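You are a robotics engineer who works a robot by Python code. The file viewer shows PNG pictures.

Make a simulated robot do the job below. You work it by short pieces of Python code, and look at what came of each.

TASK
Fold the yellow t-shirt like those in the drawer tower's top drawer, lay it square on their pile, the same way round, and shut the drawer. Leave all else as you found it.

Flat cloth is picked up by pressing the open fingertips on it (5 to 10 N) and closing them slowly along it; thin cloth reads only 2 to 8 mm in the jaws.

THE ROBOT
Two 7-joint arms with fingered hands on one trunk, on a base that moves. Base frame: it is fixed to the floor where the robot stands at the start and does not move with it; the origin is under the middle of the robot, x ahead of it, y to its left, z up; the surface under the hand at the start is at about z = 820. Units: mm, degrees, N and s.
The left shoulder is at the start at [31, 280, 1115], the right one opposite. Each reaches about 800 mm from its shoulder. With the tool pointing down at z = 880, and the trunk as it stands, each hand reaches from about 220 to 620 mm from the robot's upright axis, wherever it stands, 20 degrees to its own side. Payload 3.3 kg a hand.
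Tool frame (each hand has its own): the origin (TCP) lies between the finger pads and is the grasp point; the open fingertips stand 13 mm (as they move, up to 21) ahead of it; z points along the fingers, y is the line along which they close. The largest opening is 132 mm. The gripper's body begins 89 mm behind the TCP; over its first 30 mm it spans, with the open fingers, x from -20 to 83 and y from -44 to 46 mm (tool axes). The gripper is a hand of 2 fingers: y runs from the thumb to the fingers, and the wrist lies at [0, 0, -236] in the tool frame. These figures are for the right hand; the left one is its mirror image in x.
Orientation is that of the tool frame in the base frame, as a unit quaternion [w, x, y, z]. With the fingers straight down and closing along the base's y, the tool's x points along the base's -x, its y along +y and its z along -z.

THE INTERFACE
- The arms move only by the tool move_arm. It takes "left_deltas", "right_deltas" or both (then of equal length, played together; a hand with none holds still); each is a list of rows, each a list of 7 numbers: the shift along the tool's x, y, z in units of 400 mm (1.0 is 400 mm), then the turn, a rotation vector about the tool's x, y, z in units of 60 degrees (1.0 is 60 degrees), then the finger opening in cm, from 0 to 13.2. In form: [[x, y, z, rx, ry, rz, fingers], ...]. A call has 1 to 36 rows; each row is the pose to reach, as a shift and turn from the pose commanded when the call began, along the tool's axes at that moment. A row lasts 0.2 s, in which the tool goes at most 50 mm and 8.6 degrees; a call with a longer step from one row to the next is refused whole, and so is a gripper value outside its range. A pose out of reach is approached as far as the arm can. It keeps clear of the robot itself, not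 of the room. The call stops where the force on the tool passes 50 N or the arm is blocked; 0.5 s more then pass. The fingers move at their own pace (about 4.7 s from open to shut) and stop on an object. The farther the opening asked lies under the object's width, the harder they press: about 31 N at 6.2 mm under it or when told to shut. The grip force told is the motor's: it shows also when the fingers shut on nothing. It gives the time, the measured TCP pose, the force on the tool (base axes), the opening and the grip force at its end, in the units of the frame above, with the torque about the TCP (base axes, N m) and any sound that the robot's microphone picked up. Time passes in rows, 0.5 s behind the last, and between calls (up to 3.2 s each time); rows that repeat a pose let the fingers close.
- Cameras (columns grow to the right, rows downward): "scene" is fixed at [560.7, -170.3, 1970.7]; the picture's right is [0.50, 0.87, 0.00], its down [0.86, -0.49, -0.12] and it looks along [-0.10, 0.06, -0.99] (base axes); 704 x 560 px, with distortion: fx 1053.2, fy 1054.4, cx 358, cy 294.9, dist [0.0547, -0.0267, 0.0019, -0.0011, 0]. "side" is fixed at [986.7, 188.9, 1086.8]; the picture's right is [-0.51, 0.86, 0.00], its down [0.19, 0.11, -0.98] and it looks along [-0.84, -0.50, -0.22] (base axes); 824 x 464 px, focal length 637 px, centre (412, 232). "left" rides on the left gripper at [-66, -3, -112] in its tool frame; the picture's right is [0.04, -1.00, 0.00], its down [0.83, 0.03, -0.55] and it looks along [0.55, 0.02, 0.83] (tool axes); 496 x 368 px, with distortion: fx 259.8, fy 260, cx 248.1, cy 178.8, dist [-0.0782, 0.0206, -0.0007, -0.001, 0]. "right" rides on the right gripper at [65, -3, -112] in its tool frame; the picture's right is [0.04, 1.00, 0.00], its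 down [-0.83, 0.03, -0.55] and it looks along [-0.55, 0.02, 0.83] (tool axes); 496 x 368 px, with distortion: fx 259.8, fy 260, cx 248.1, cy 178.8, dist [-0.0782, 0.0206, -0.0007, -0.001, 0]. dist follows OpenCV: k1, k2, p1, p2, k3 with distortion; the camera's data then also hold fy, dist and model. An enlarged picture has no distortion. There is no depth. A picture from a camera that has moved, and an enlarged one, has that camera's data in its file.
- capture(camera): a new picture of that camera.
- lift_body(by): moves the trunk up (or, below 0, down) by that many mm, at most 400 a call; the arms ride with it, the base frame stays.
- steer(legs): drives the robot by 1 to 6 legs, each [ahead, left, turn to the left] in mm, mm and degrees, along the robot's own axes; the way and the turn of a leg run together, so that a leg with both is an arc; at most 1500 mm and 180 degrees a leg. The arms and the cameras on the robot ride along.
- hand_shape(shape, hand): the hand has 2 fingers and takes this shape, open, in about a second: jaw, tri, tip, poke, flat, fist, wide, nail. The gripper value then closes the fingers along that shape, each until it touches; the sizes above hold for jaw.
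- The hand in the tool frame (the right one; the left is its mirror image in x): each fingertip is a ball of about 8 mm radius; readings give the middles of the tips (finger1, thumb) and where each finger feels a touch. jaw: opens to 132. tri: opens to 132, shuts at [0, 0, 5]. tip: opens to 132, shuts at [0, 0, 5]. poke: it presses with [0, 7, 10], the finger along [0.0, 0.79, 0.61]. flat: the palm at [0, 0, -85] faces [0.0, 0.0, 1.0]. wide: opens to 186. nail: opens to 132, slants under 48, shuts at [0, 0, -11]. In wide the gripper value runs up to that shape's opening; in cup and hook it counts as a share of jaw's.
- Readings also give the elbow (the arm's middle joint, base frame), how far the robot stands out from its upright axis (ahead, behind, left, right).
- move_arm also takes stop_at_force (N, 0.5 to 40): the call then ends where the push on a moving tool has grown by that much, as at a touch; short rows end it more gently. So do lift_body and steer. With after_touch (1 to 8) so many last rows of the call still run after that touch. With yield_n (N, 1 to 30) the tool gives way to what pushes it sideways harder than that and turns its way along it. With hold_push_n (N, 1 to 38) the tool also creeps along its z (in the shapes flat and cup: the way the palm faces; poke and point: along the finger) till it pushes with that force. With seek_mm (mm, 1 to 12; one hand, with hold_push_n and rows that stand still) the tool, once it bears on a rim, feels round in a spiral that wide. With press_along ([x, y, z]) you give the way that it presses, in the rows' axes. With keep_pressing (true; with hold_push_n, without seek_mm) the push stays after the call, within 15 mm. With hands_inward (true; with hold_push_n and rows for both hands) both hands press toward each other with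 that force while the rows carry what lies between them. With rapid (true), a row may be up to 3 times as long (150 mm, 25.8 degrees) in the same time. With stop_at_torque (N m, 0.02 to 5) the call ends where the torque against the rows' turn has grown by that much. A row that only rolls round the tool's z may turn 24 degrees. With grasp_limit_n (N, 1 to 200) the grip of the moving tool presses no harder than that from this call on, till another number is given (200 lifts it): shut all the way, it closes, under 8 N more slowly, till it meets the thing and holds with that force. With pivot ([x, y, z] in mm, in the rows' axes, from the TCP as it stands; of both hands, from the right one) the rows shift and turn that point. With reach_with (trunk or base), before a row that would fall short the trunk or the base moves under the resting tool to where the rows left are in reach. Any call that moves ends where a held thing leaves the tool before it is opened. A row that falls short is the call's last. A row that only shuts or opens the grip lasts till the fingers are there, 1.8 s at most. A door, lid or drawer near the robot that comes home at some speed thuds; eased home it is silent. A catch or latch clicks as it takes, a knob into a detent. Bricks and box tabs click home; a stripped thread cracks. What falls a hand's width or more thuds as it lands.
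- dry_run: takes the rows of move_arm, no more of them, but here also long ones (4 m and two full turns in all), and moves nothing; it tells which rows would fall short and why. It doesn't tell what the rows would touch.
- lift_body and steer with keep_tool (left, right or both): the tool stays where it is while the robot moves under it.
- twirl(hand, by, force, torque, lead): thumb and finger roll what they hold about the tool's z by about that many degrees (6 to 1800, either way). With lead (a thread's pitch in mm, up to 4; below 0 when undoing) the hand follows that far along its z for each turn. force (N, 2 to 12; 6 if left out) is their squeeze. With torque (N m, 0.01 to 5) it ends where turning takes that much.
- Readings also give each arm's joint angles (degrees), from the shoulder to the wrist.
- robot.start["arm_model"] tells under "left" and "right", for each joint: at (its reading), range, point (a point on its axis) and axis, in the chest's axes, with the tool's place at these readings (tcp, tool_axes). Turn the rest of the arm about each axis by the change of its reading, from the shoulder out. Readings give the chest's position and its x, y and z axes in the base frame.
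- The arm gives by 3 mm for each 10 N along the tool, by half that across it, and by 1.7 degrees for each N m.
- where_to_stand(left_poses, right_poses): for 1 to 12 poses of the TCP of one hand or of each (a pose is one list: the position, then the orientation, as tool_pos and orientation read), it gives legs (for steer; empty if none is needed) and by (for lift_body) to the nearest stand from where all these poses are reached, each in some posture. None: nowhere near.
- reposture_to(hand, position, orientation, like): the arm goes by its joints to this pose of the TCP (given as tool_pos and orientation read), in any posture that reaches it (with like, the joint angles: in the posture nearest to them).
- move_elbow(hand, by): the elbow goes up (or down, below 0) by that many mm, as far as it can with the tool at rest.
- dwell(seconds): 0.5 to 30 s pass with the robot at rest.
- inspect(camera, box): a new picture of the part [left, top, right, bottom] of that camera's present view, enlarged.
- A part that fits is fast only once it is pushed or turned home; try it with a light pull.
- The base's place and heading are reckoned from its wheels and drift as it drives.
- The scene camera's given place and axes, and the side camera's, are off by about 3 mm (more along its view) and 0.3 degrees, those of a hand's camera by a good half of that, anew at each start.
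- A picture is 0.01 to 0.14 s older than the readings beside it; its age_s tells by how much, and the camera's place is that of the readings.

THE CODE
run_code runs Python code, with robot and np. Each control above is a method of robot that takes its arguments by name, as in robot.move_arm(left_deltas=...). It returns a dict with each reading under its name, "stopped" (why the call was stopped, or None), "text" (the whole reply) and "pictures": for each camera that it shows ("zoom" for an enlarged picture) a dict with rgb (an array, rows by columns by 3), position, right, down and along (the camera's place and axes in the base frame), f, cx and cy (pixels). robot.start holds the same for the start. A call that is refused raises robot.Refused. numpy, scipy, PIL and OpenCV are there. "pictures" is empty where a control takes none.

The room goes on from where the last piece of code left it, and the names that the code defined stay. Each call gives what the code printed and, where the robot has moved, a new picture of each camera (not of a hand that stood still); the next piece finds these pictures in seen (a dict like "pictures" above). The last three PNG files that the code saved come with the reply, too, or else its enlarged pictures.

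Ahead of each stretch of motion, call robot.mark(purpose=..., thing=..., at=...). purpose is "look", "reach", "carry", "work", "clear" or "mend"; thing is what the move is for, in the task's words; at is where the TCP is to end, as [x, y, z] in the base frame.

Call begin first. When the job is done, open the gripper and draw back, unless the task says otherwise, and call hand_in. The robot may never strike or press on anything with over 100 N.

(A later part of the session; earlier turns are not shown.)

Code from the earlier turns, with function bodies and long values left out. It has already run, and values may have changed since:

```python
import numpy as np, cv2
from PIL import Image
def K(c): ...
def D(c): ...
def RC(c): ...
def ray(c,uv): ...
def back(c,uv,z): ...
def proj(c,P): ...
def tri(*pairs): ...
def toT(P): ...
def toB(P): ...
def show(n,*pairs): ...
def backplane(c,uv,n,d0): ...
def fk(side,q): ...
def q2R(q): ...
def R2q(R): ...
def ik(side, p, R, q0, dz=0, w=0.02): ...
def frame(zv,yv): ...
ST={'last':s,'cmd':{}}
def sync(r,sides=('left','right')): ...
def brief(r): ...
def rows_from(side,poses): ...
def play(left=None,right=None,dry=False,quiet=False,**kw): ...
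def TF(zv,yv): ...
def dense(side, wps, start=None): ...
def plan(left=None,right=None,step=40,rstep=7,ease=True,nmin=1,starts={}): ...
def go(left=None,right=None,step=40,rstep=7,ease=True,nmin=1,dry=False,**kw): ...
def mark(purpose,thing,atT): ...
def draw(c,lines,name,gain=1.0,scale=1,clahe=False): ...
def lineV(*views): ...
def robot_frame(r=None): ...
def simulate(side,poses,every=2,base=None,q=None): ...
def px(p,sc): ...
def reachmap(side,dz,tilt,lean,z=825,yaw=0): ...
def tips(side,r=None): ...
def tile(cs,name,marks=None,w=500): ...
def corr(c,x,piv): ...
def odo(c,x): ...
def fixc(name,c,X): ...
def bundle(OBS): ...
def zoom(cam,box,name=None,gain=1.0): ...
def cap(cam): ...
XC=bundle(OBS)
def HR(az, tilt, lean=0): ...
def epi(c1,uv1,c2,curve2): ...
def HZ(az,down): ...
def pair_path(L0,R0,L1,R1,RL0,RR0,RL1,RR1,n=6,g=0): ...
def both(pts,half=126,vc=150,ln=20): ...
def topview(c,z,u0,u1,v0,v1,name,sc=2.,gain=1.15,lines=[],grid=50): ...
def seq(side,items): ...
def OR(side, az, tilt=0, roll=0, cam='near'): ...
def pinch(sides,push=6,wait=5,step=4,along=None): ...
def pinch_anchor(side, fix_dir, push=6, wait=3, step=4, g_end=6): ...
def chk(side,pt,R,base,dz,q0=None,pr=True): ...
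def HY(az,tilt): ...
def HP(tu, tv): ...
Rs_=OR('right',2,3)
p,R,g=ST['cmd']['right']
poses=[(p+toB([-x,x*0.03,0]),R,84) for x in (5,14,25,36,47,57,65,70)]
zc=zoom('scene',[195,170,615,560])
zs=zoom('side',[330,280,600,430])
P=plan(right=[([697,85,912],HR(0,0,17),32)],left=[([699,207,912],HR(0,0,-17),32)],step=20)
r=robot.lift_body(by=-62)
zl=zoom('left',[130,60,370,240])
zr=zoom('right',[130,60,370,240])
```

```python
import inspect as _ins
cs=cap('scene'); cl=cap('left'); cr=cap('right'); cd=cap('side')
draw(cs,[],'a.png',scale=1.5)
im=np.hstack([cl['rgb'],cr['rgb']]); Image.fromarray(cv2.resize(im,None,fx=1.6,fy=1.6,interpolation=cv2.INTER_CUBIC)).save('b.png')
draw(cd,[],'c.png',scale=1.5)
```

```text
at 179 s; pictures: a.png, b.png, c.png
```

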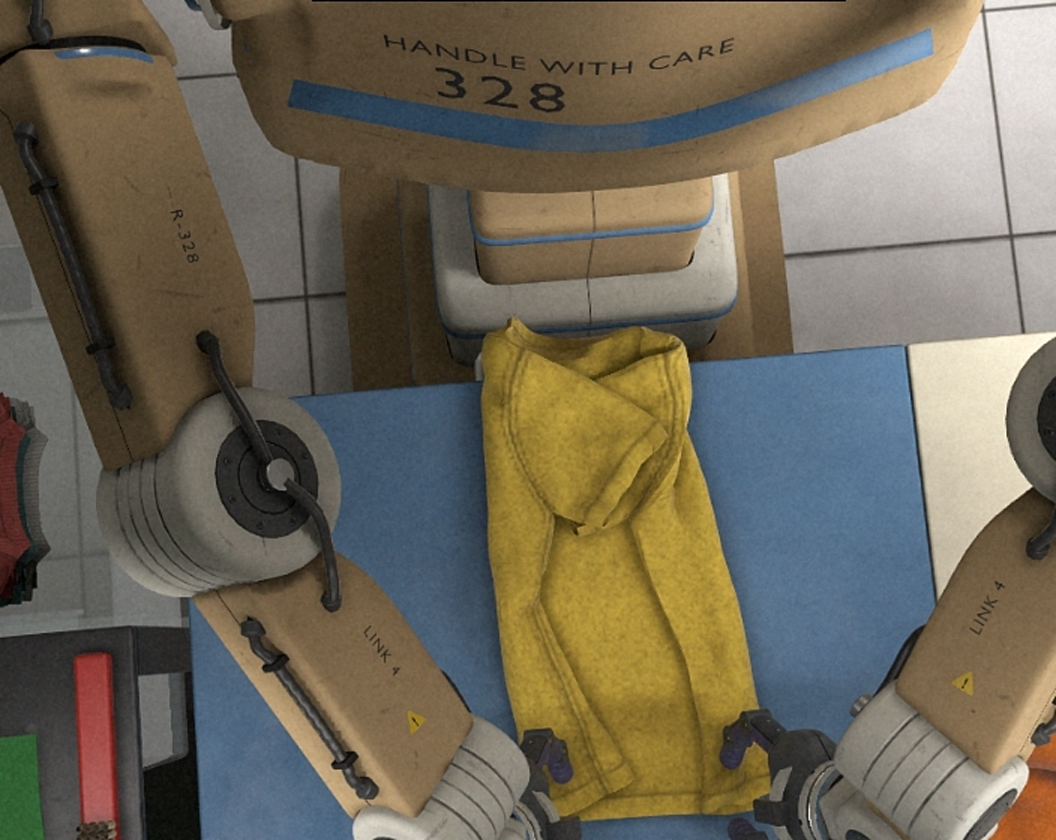

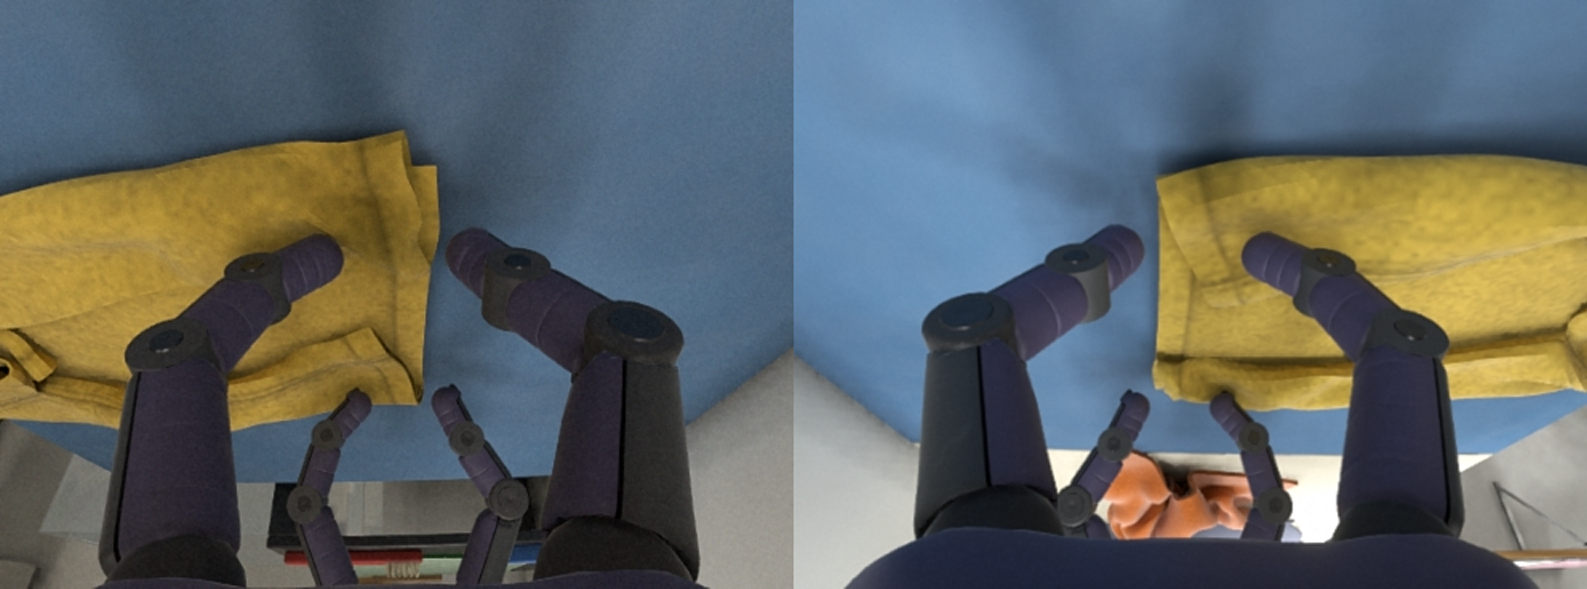

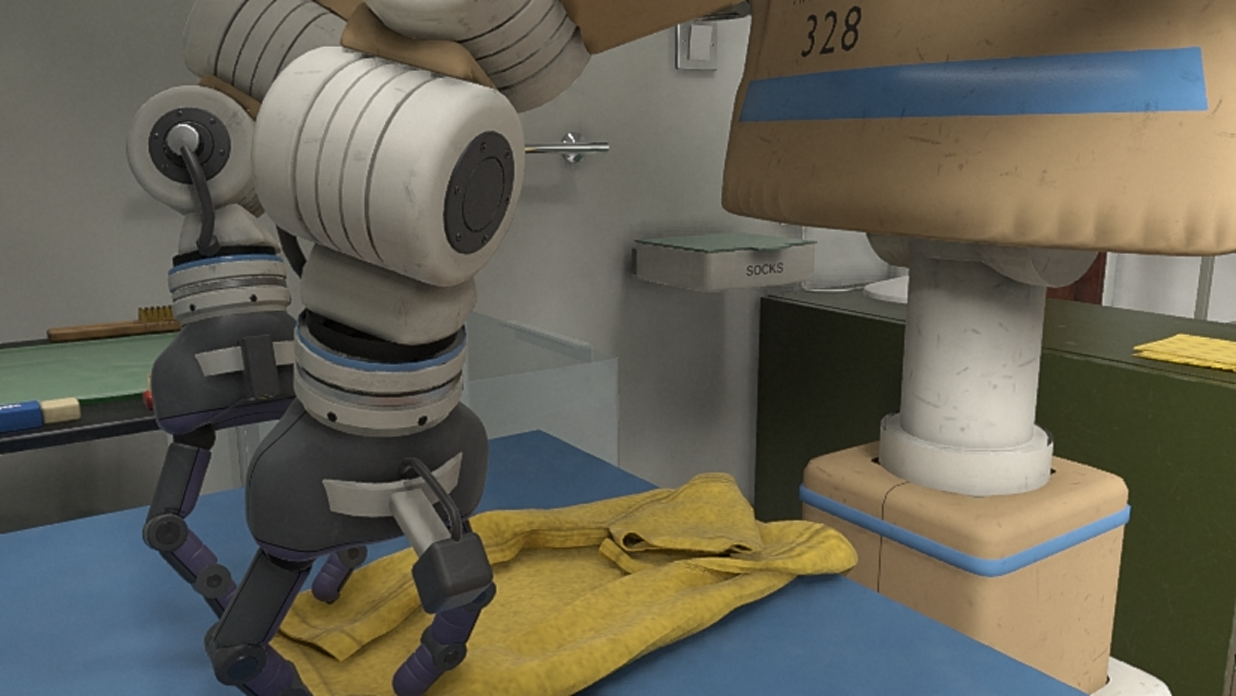

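```python
mark('reach','yellow t-shirt (hem corners)',[681,205,832])
RL,RR=HR(0,0,-17),HR(0,0,17)
r=play(left=seq('left',[([696,208,844],RL,38),([695,209,838],RL,38)]),right=seq('right',[([695,86,843],RR,38),([694,86,838],RR,38)]))
def pinch_anchor2(fix_dir,push=7,wait=4,step=4,g_end=8,**kw):
    a={}
    for sd in ('left','right'):
        p,R,g=ST['cmd'][sd]; fd=toB(fix_dir); fd=fd/np.linalg.norm(fd)
        sq=[g]*wait+list(np.arange(g-step,11,-step))+[0,0]
        a[sd]=[(p+fd*(g-max(x,g_end))/2,R,x) for x in sq]
    r=play(**a,hold_push_n=push,**kw)
    for sd in a: ST['cmd'][sd][2]=0
    return r
r=pinch_anchor2([-1,0,0],push=7,grasp_limit_n=16)
print(toT(tips('left')),toT(tips('right')))
cl=cap('left'); cr=cap('right')
im=np.hstack([cl['rgb'],cr['rgb']]); Image.fromarray(cv2.resize(im,None,fx=1.6,fy=1.6,interpolation=cv2.INTER_CUBIC)).save('b.png')
```

```text
t 180.9 stopped None base [232.3, 56.0, -25.6] chest [241.1, 54.6, 1245.8]
  left T [695.8 208.7 837.3] z [-0.01, -0.29, -0.96] y [-1.0, 0.01, 0.0] F(T) [0.1 0.3 1.8] open 39.7 grip 0.0 q [85, -7, -127, 34, -46, 35, -32] elb [ 495.  368. 1199.]
  right T [694.4  85.7 837.7] z [0.0, 0.3, -0.96] y [-1.0, 0.0, -0.0] F(T) [ 0.6 -0.4  2.3] open 37.4 grip 0.1 q [86, -8, -132, 37, -41, 37, -26] elb [ 490.  -74. 1204.]
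   left joints allow a turn about the tool's z of [160.0, -210.0]
   right joints allow a turn about the tool's z of [170.0, -160.0]
t 183.5 stopped None base [232.3, 55.9, -25.6] chest [240.5, 55.1, 1245.9]
  left T [682.3 206.5 833.2] z [0.0, -0.29, -0.96] y [-1.0, 0.01, -0.01] F(T) [2.2 0.3 8.9] open 13.6 grip 15.8 q [85, -3, -122, 44, -47, 27, -31] elb [ 500.  388. 1203.]
  right T [680.6  87.8 832.9] z [0.01, 0.3, -0.96] y [-1.0, 0.0, -0.01] F(T) [ 2.5 -0.3  8. ] open 14.8 grip 15.7 q [87, -4, -128, 46, -42, 30, -26] elb [ 494.  -91. 1209.]
   right_touch [None, [4.9, -13.0, 12.0]]
   left joints allow a turn about the tool's z of [160.0, -230.0]
   right joints allow a turn about the tool's z of [230.0, -160.0]
[[676.4 205.9 832.5]
 [693.2 206.1 831.4]] [[674.9  88.7 832. ]
 [693.   88.2 830.5]]
at 184 s; pictures: scene, right, left, side, b.png
```

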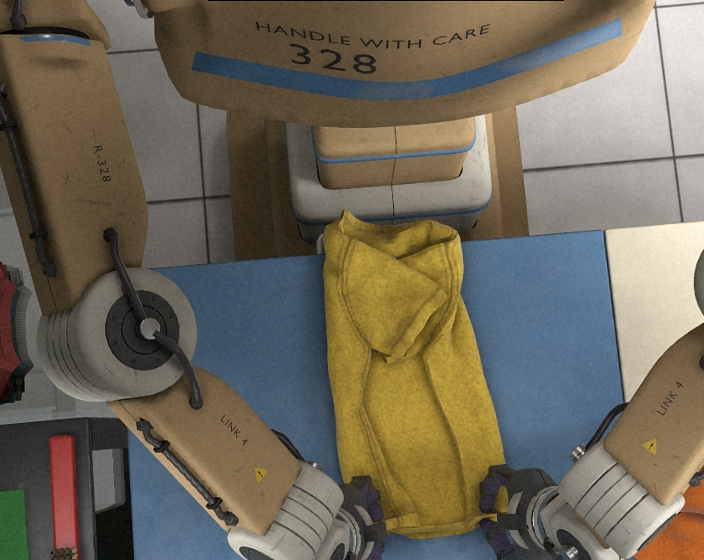

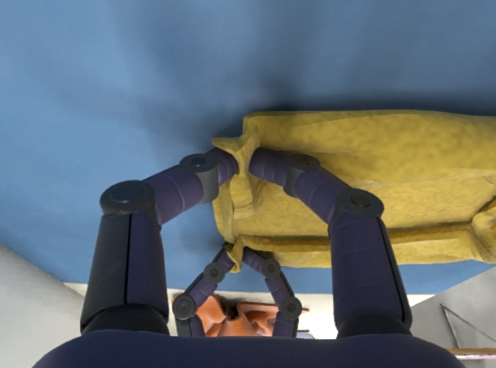

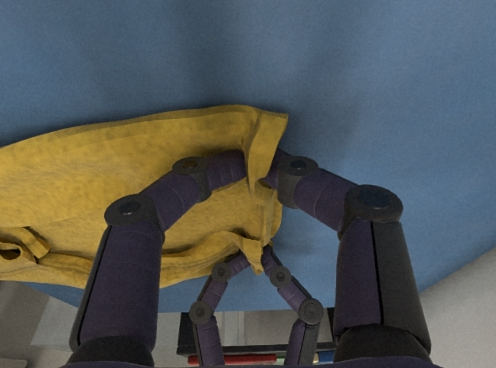

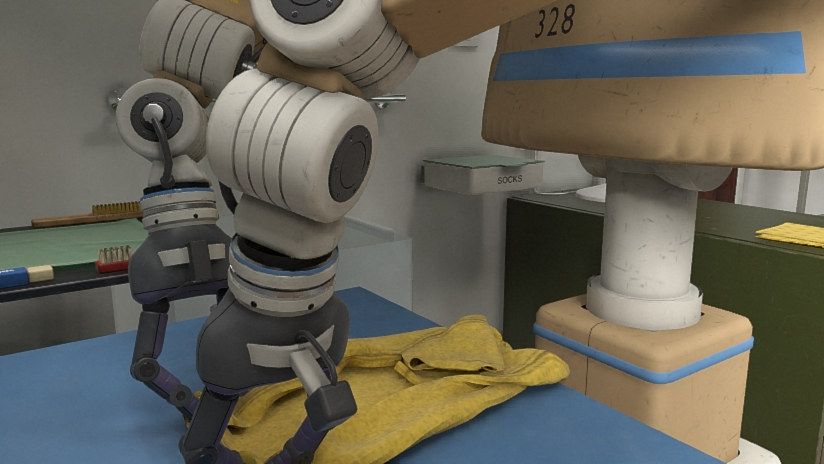

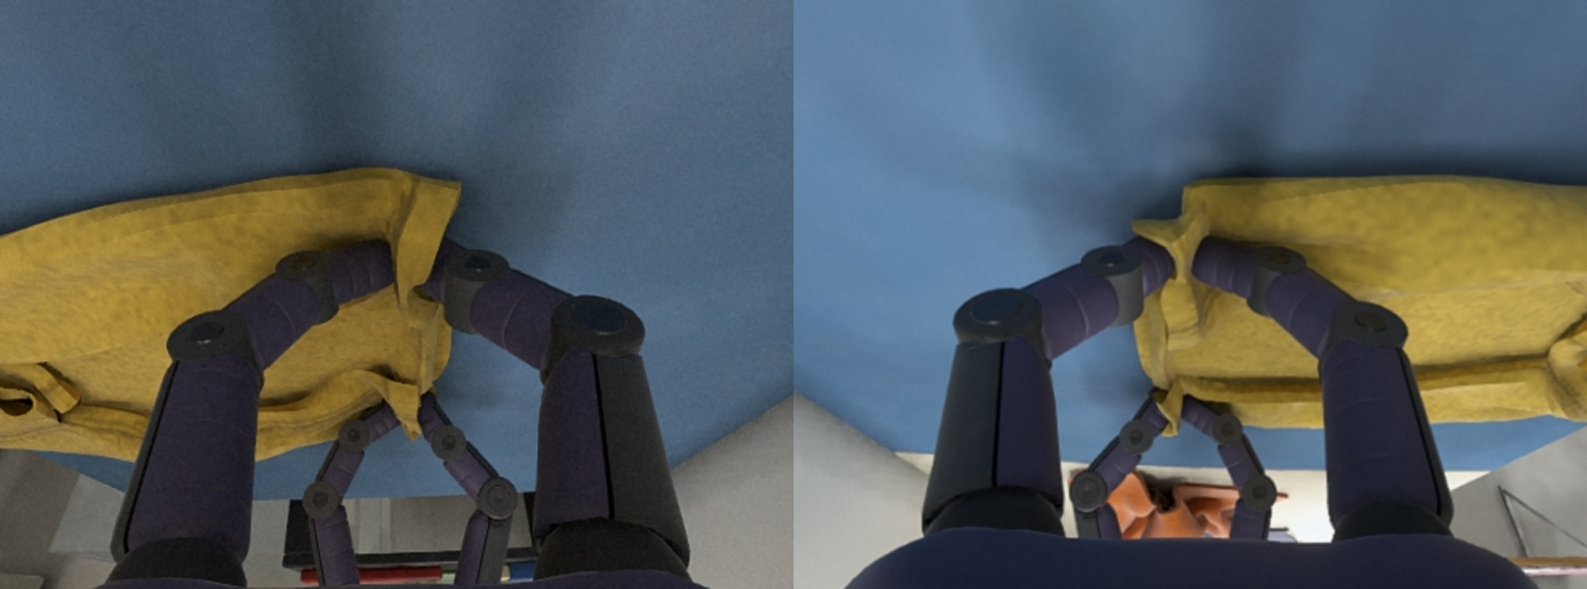

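```python
zl=zoom('left',[170,70,350,205],'a.png',1.3)
zr=zoom('right',[150,70,330,205],'b.png',1.1)
def hem(pts):
    # (u,z,tilt,vcentre,half,lean)
    return dict(left=[([u,vc+h,z],HR(0,t,-ln),0) for u,z,t,vc,h,ln in pts],right=[([u,vc-h,z],HR(0,t,ln),0) for u,z,t,vc,h,ln in pts])
P1=plan(**hem([(662,872,0,146,60,17),(605,935,5,142,60,17),(540,988,12,138,60,17)]),step=30)
ql=simulate('left',P1['left']); qr=simulate('right',P1['right'])
```

```text
0 [676. 206. 847.] [  90.    2. -118.   55.  -49.   22.  -28.] 0.0 elb [ 517.  409. 1216.]
2 [646. 205. 893.] [  96.   10. -112.   76.  -53.   13.  -19.] 0.0 elb [ 518.  447. 1251.]
4 [607. 202. 933.] [ 101.   15. -108.   96.  -56.    4.   -7.] 0.0 elb [ 513.  474. 1278.]
6 [565. 199. 970.] [ 106.   17. -104.  113.  -60.   -4.    9.] 0.0 elb [ 508.  482. 1305.]
8 [540. 198. 988.] [ 110.   16. -102.  122.  -63.   -7.   19.] 0.0 elb [ 504.  477. 1322.]
0 [675.  87. 847.] [  92.   -1. -125.   55.  -43.   26.  -24.] 0.0 elb [ 510. -109. 1223.]
2 [646.  85. 893.] [  99.    7. -119.   75.  -47.   17.  -16.] 0.0 elb [ 510. -148. 1264.]
4 [607.  82. 933.] [ 105.   14. -115.   96.  -50.    7.   -6.] 0.0 elb [ 503. -180. 1296.]
6 [565.  79. 970.] [ 111.   17. -111.  114.  -53.   -2.    8.] 0.0 elb [ 493. -197. 1325.]
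8 [540.  78. 988.] [ 115.   17. -109.  124.  -55.   -5.   16.] 0.0 elb [ 487. -197. 1343.]
at 184 s; pictures: a.png, b.png
```

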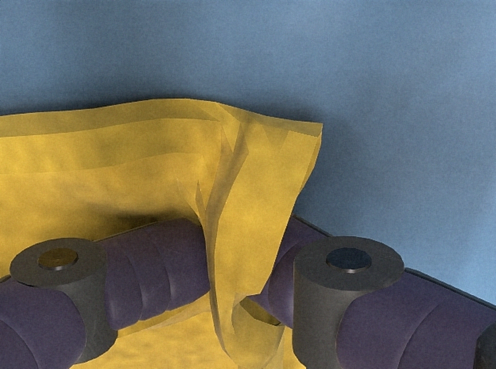

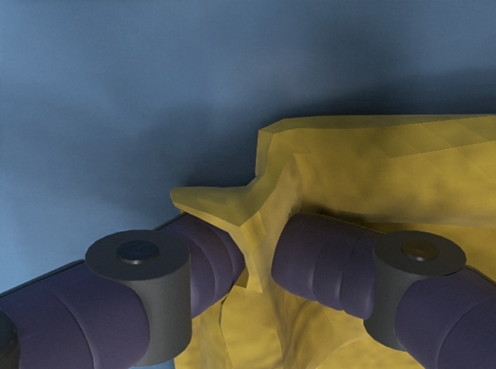

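```python
mark('work','yellow t-shirt (fold hem to shoulders)',[540,198,986])
r=play(**plan(**hem([(664,870,0,146,60,17),(607,933,6,142,60,17),(540,984,14,138,60,17)]),step=28))
cl=cap('left'); cr=cap('right')
im=np.hstack([cl['rgb'],cr['rgb']]); Image.fromarray(cv2.resize(im,None,fx=1.6,fy=1.6,interpolation=cv2.INTER_CUBIC)).save('b.png')
```

```text
t 186.5 stopped None base [232.3, 56.0, -25.6] chest [240.2, 55.0, 1246.2]
  left T [539.4 198.1 982. ] z [0.24, -0.29, -0.93] y [-0.97, -0.07, -0.23] F(T) [ 0.  -0.1 -0.3] open 9.3 grip 15.7 q [105, 15, -101, 121, -64, -10, 18] elb [ 494.  478. 1314.]
  right T [539.4  79.1 981.5] z [0.23, 0.28, -0.93] y [-0.97, 0.07, -0.22] F(T) [ 0.   0.  -0.5] open 5.5 grip 7.2 q [111, 17, -109, 123, -57, -8, 16] elb [ 478. -194. 1336.]
   left joints allow a turn about the tool's z of [190.0, -150.0]
   right joints allow a turn about the tool's z of [160.0, -190.0]
at 187 s; pictures: scene, right, left, side, b.png
```

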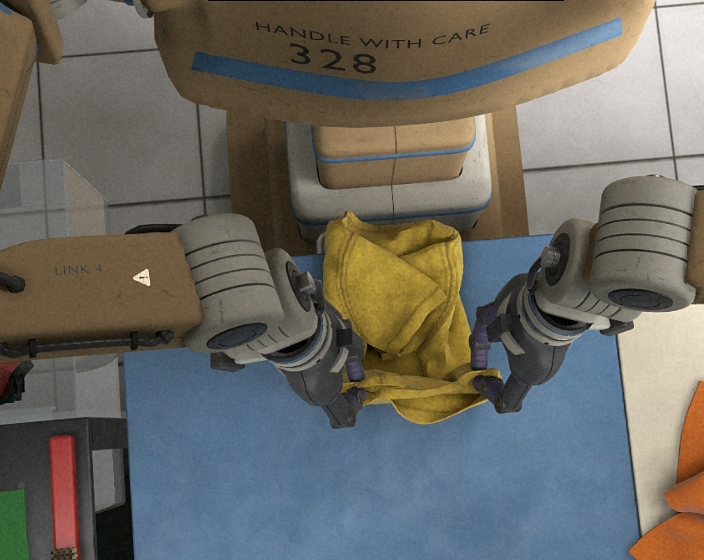

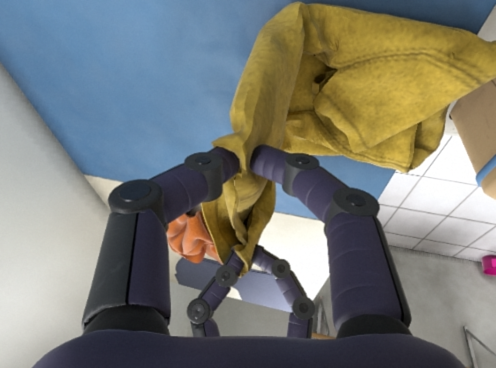

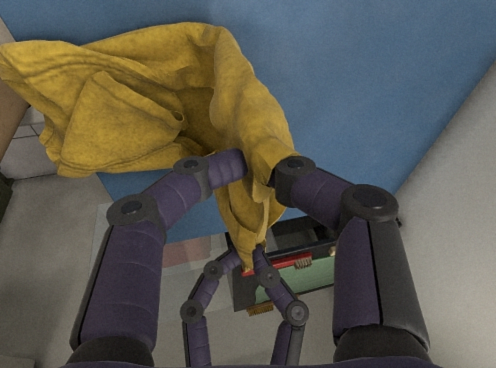

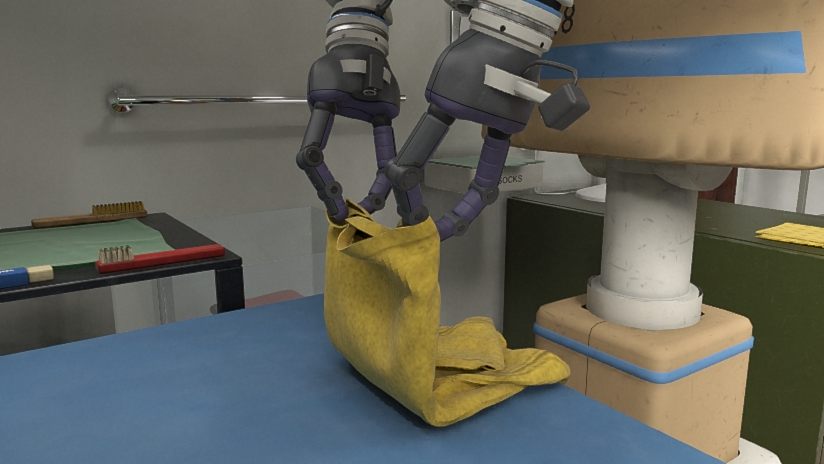

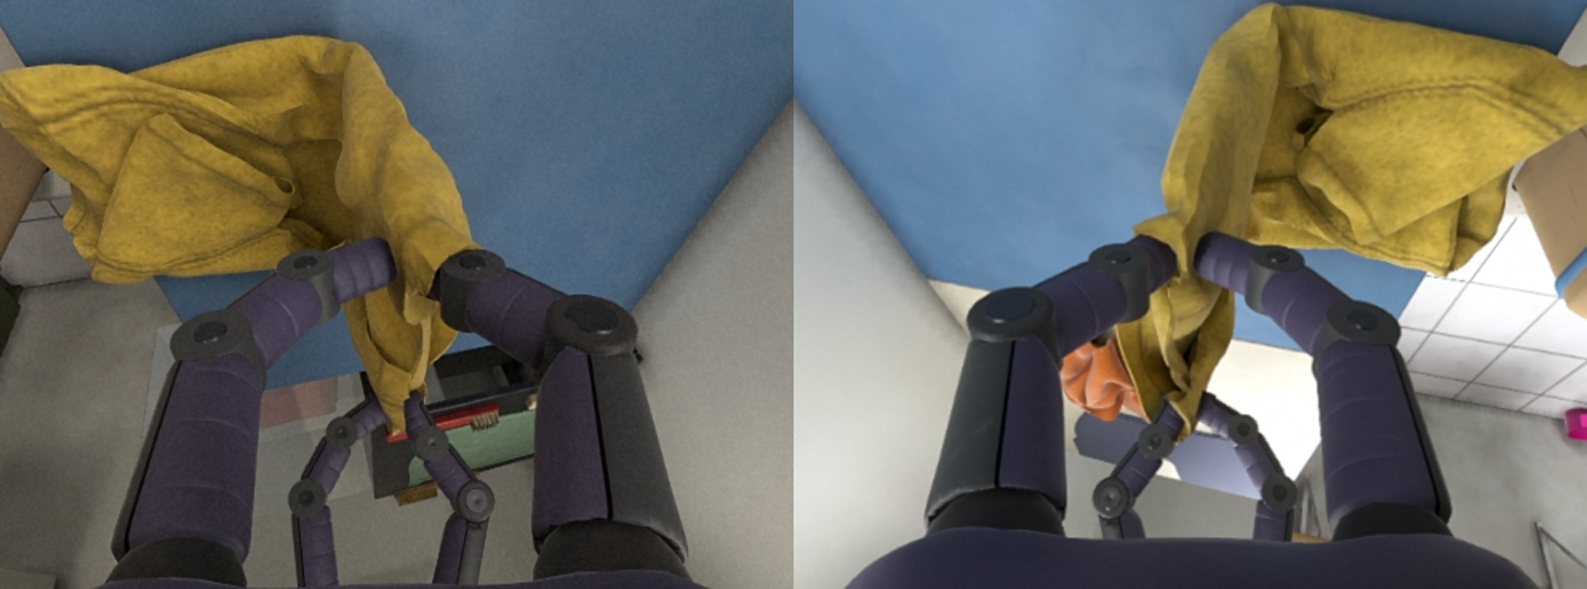

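```python
zs=zoom('side',[290,170,590,440],'a.png',1.2)
zc=zoom('scene',[300,190,540,440],'b.png',1.1)
zr=zoom('right',[160,100,330,290],'c.png',1.2)
```

```text
at 187 s; pictures: a.png, b.png, c.png
```

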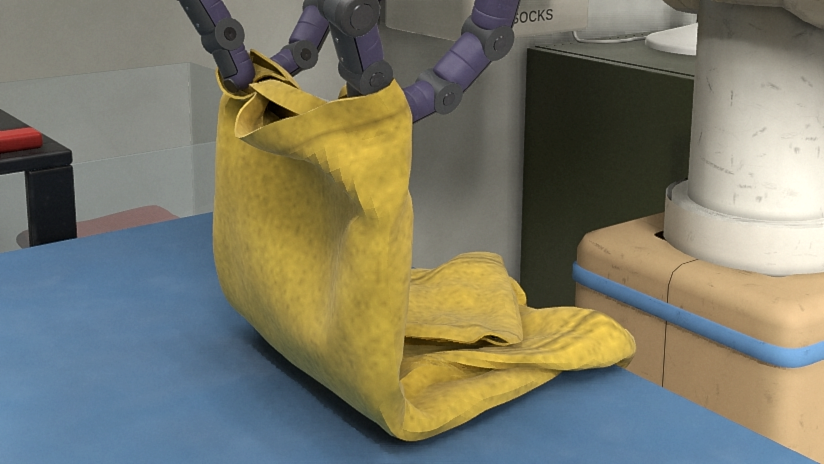

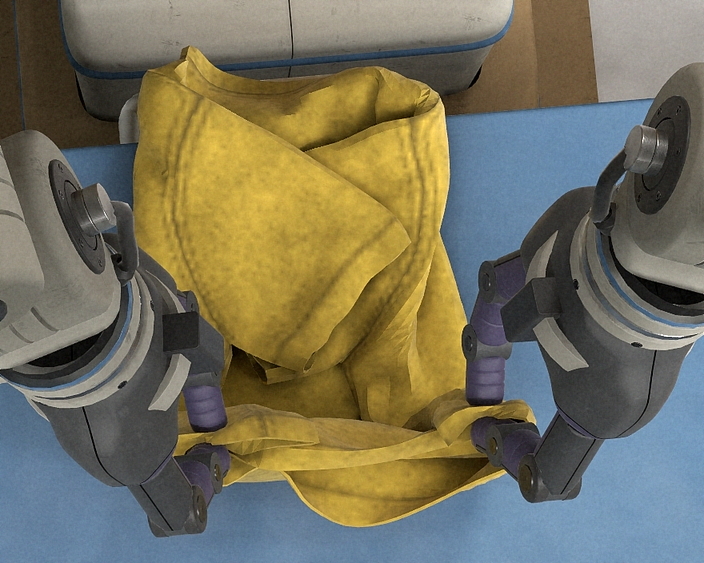

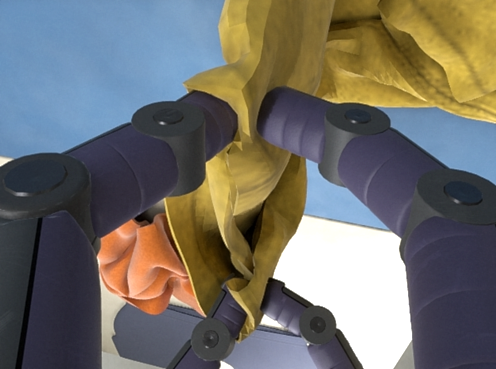

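```python
print('bend left',toT(back(zs,(408,440),822)),'bend right',toT(back(zs,(262,338),824)))
qL=ST['last']['left_joint angles'];qR=ST['last']['right_joint angles']
for b in (120,60,0,-20):
    qL=chk('left',[540,198,983],HR(0,14,-17),(b,134,0),130,qL);qR=chk('right',[540,79,983],HR(0,14,17),(b,134,0),130,qR)
for u,z,t in ((470,972,22),(415,920,30),(372,878,35)):
    qL=chk('left',[u,190,z],HR(0,t,-17),(-20,134,0),130,qL);qR=chk('right',[u,70,z],HR(0,t,17),(-20,134,0),130,qR)
```

```text
bend left [535.8 206.8 822. ] bend right [536.7  71.4 824. ]
left [540, 198, 983] [ 106   18 -103  108  -61   -5    2] 0.0 elb [ 434.  479. 1305.] wr [ 483.  265. 1202.]
right [540, 79, 983] [ 111   15 -110  107  -55   -3    5] 0.0 elb [ 432. -196. 1326.] wr [ 483.   12. 1202.]
left [540, 198, 983] [ 106   15 -105   90  -58    2  -10] 0.0 elb [ 378.  462. 1302.] wr [ 483.  265. 1202.]
right [540, 79, 983] [ 110   12 -112   90  -52    5   -6] 0.0 elb [ 376. -181. 1320.] wr [ 483.   12. 1202.]
left [540, 198, 983] [ 105    8 -110   69  -55   13  -21] 0.0 elb [ 323.  427. 1298.] wr [ 483.  265. 1202.]
right [540, 79, 983] [ 108    5 -117   69  -49   16  -16] 0.0 elb [ 321. -147. 1310.] wr [ 483.   12. 1202.]
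left [540, 198, 983] [ 105    4 -113   60  -54   17  -25] 0.0 elb [ 304.  409. 1295.] wr [ 483.  265. 1202.]
right [540, 79, 983] [ 107    2 -119   60  -48   21  -19] 0.0 elb [ 301. -131. 1304.] wr [ 483.   12. 1202.]
left [470, 190, 972] [ 106   13 -109   96  -53   -9   -5] 0.0 elb [ 299.  456. 1300.] wr [ 381.  254. 1182.]
right [470, 70, 972] [ 110   13 -117   98  -47   -7   -2] 0.0 elb [ 295. -188. 1320.] wr [ 381.    6. 1182.]
left [415, 190, 920] [  99   12 -114  112  -54  -35    9] 0.0 elb [ 305.  447. 1265.] wr [ 297.  250. 1116.]
right [415, 70, 920] [ 104   11 -121  114  -48  -33   11] 0.0 elb [ 303. -176. 1286.] wr [ 297.   10. 1116.]
left [372, 190, 878] [  91    5 -119  117  -60  -53   22] 0.0 elb [ 307.  415. 1223.] wr [ 236.  247. 1063.]
right [372, 70, 878] [  96    4 -125  119  -55  -52   24] 0.0 elb [ 308. -141. 1242.] wr [ 236.   13. 1063.]
at 187 s; pictures: none, as the robot has not moved
```

```python
mark('work','yellow t-shirt (fold hem to shoulders)',[540,198,982])
r=robot.steer(legs=[[-205,-19,0.7]],keep_tool='both'); sync(r); brief(r)
print(toT([*r['robot x, y, heading'][:2],0]))
```

```text
t 191.6 stopped None base [44.6, 126.8, -24.9] chest [52.2, 124.8, 1245.3]
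  left T [544.2 199.4 981.6] z [0.24, -0.29, -0.93] y [-0.97, -0.07, -0.23] F(T) [ 0.3 -0.3 -0.2] open 9.3 grip 15.8 q [101, 3, -111, 55, -56, 18, -28] elb [ 298.  406. 1290.]
  right T [543.6  80.9 981.3] z [0.24, 0.28, -0.93] y [-0.97, 0.07, -0.23] F(T) [-0.2 -0.2 -0.5] open 5.2 grip 7.0 q [104, 0, -119, 56, -50, 22, -22] elb [ 295. -122. 1301.]
[-12.8 133.8   0. ]
at 192 s; pictures: scene, right, left, side
```

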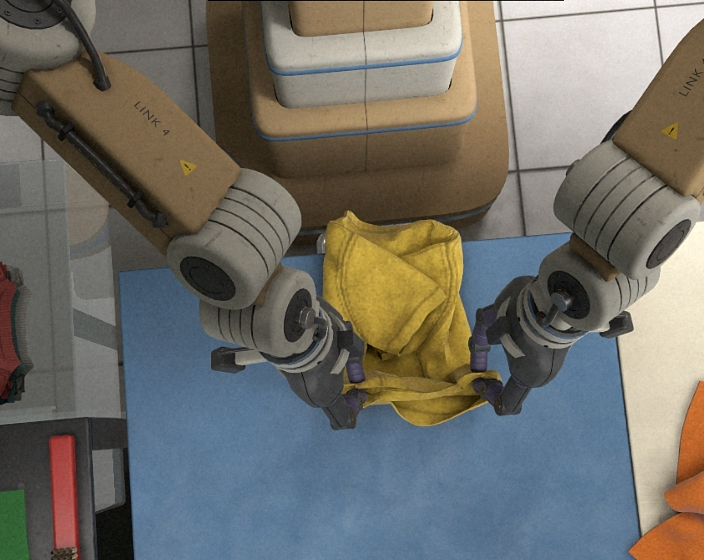

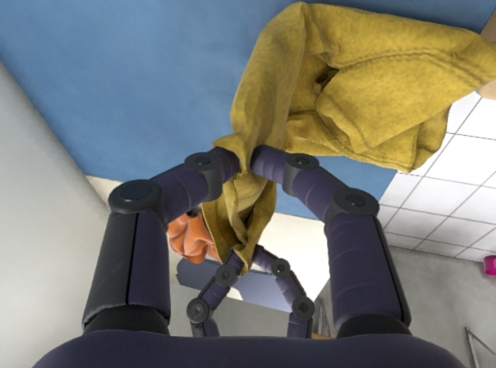

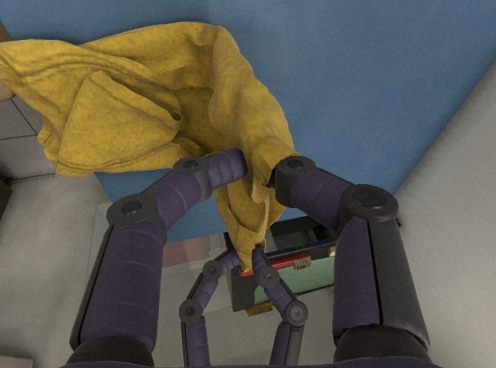

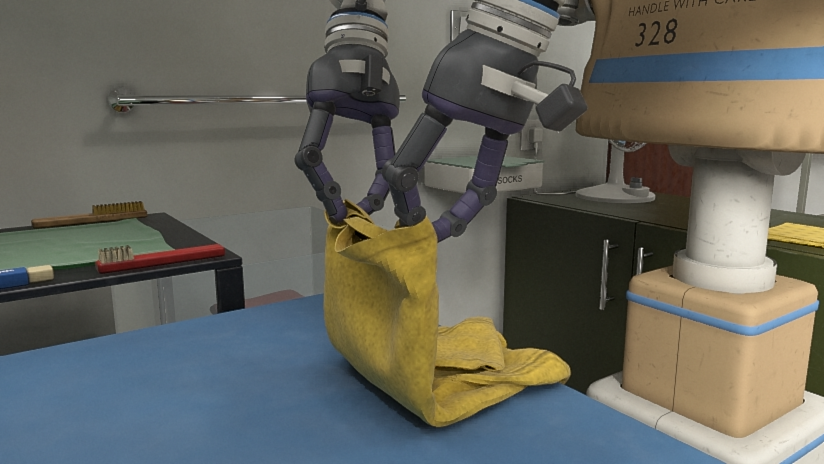

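```python
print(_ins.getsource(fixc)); print(XC)
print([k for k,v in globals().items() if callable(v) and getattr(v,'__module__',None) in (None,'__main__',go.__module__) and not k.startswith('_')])
zs=zoom('side',[290,170,590,440],None,1.2); zc=zoom('scene',[300,190,540,440],None,1.1)
T4=[[toT(p)] for sd in ('left','right') for p in tips(sd)]
draw(zs,T4,'a.png',1.2); draw(zc,T4,'b.png',1.1)
```

```text
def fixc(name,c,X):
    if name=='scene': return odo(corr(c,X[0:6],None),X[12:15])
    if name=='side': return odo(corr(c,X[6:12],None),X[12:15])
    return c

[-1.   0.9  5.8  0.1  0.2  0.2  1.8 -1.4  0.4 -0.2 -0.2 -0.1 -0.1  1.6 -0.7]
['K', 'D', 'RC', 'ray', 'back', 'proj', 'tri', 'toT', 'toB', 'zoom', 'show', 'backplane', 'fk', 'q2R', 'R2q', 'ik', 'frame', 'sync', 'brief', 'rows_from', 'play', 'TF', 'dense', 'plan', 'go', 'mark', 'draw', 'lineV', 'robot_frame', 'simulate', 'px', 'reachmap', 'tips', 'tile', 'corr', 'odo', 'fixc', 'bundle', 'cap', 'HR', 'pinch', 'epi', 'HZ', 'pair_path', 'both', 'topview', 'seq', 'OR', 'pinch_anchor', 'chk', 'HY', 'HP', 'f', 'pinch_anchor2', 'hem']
at 192 s; pictures: a.png, b.png
```

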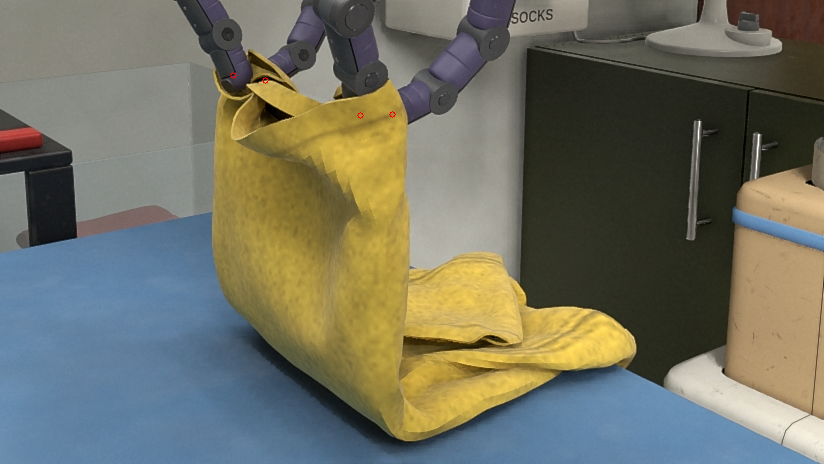

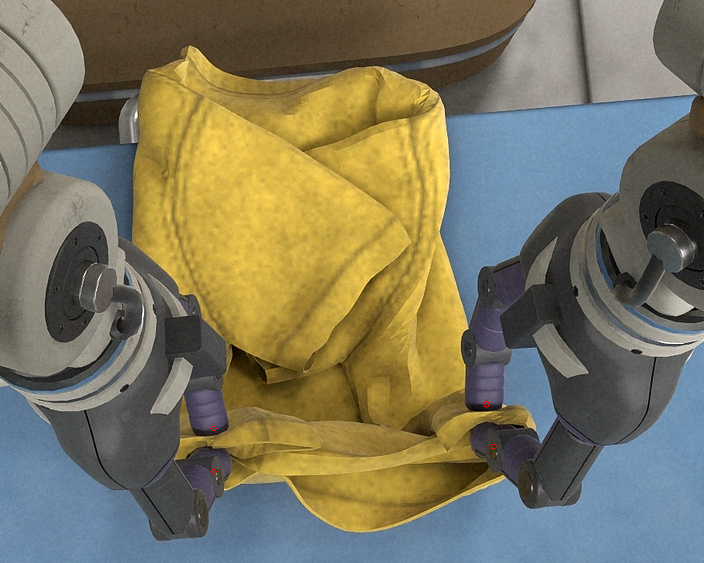

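```python
mark('work','yellow t-shirt (fold hem to shoulders)',[378,188,893])
P2=plan(**hem([(516,998,19,137,60,17),(463,983,27,133,60,17),(413,943,35,130,60,17),(378,893,42,128,60,17)]),step=24)
simulate('left',P2['left'],every=4); simulate('right',P2['right'],every=4)
r=play(**P2)
zs=zoom('side',[340,230,640,440],'a.png',1.2); zc=zoom('scene',[290,170,510,400],'b.png',1.1)
```

```text
0 [533. 198. 991.] [ 105.    9. -107.   69.  -57.    9.  -22.] 0.0 elb [ 310.  431. 1297.]
4 [443. 192. 971.] [ 104.   14. -107.  111.  -60.  -27.    8.] 0.0 elb [ 308.  460. 1290.]
8 [382. 188. 901.] [  92.   -2. -119.  119.  -76.  -57.   41.] 0.0 elb [ 313.  381. 1228.]
9 [378. 188. 893.] [  91.   -4. -121.  118.  -79.  -59.   46.] 0.0 elb [ 311.  371. 1219.]
0 [533.  79. 991.] [ 109.    6. -115.   70.  -51.   14.  -17.] 0.0 elb [ 307. -149. 1312.]
4 [443.  72. 971.] [ 109.   13. -115.  112.  -53.  -25.   10.] 0.0 elb [ 303. -187. 1315.]
8 [382.  68. 901.] [  97.   -3. -125.  121.  -70.  -56.   43.] 0.0 elb [ 312. -109. 1250.]
9 [378.  68. 893.] [  95.   -5. -126.  121.  -73.  -59.   48.] 0.0 elb [ 311.  -98. 1239.]
t 194.7 stopped None base [44.7, 126.8, -24.9] chest [50.9, 125.4, 1245.5]
  left T [377.7 188.  893.3] z [0.67, -0.22, -0.71] y [-0.74, -0.2, -0.64] F(T) [-0.1 -0.3 -0.5] open 8.7 grip 16.1 q [88, -1, -118, 117, -76, -59, 38] elb [ 298.  386. 1217.]
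  right T [377.5  68.  893.2] z [0.67, 0.22, -0.71] y [-0.75, 0.19, -0.64] F(T) [ 0.3  0.1 -0.3] open 4.3 grip 7.6 q [92, -1, -124, 120, -70, -59, 40] elb [ 300. -115. 1238.]
   left joints allow a turn about the tool's z of [110.0, -140.0]
   right joints allow a turn about the tool's z of [150.0, -90.0]
at 195 s; pictures: scene, right, left, side, a.png, b.png
```

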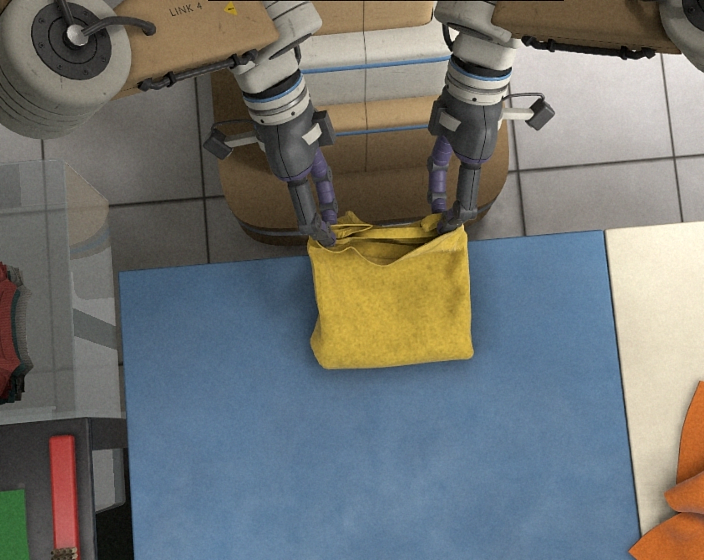

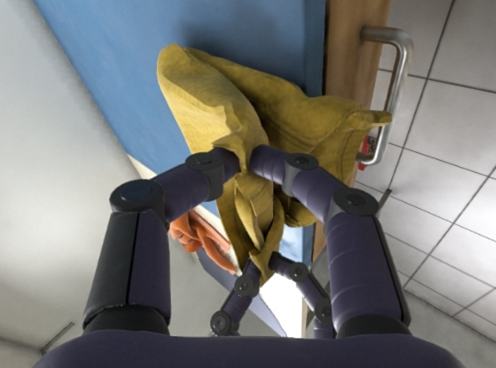

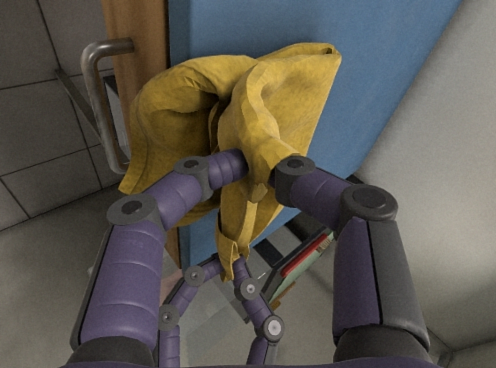

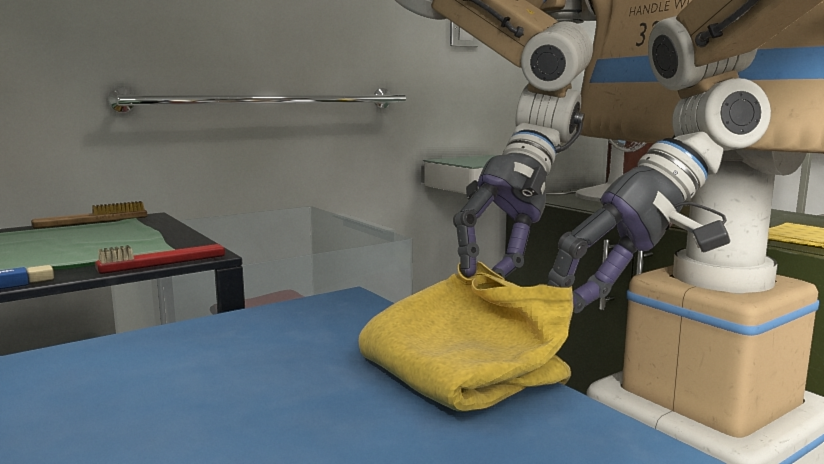

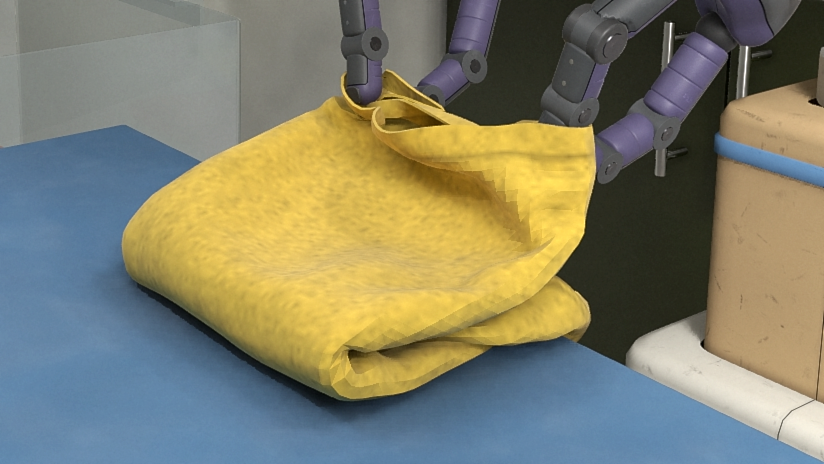

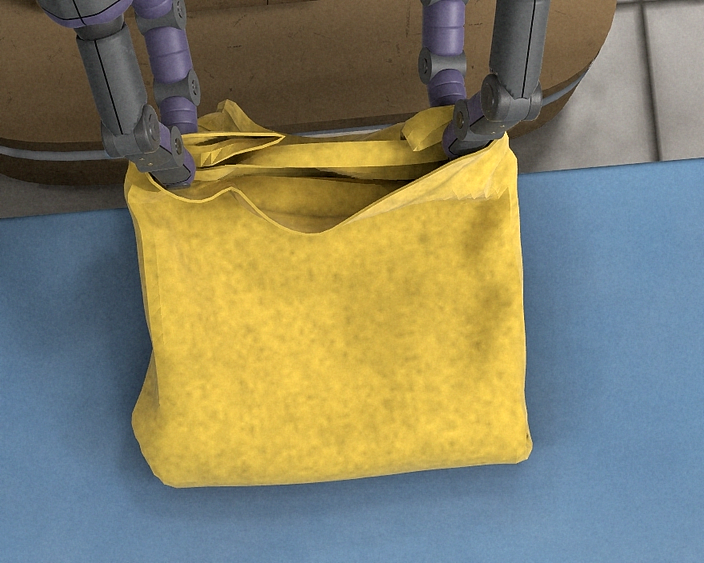

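```python
topview(zc,842,300,560,10,260,'a.png',sc=3,gain=1.05)
zl=zoom('left',[90,20,370,228],'b.png',1.5); zr=zoom('right',[130,30,410,238],'c.png',1.2)
```

```text
at 195 s; pictures: a.png, b.png, c.png
```

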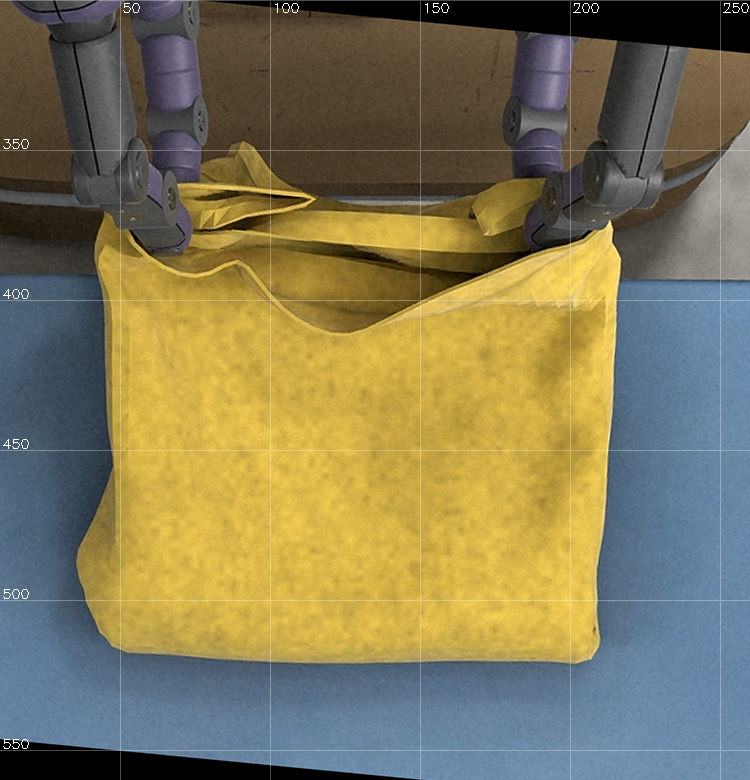

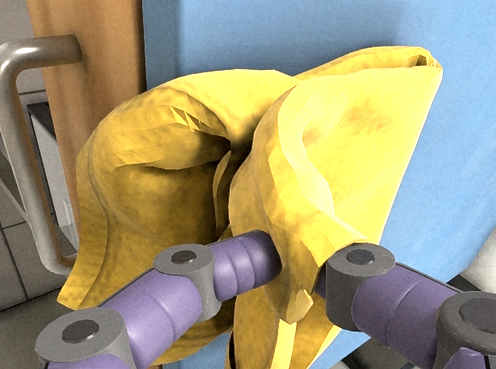

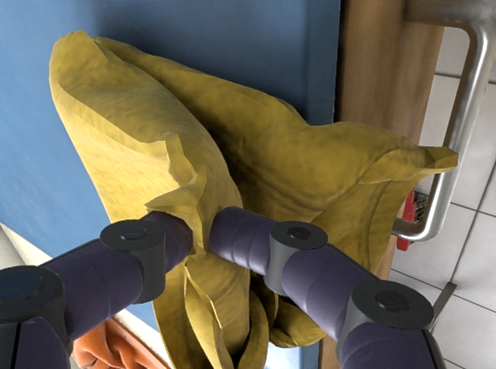

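```python
show('R collar tip',(zr,(456,155)),(zc,(228,101)),(zl,(60,303)))
show('fold L corner',(zl,(438,62)),(zc,(530,455)),(zs,(335,375)))
L=[]
for z in (800,820,840,860):
    L.append([[u,195,z] for u in (330,390)])
for u in (330,350,370,390): L.append([[u,195,z] for z in (800,860)])
draw(zs,L,'a.png',1.2); draw(zl,L,'b.png',1.3)
L=[]
for z in (800,820,840,860):
    L.append([[u,68,z] for u in (330,390)])
for u in (330,350,370,390): L.append([[u,68,z] for z in (800,860)])
draw(zr,L,'c.png',1.3)
```

```text
R collar tip base [346.3 -60.3 789.8] T [339.6  90.9 789.8] [2.9, 2.4, 0.6]
fold L corner base [558.9 -28.9 842.8] T [519.3 208.6 842.8] [1.6, 1.2, 1.6]
at 195 s; pictures: a.png, b.png, c.png
```

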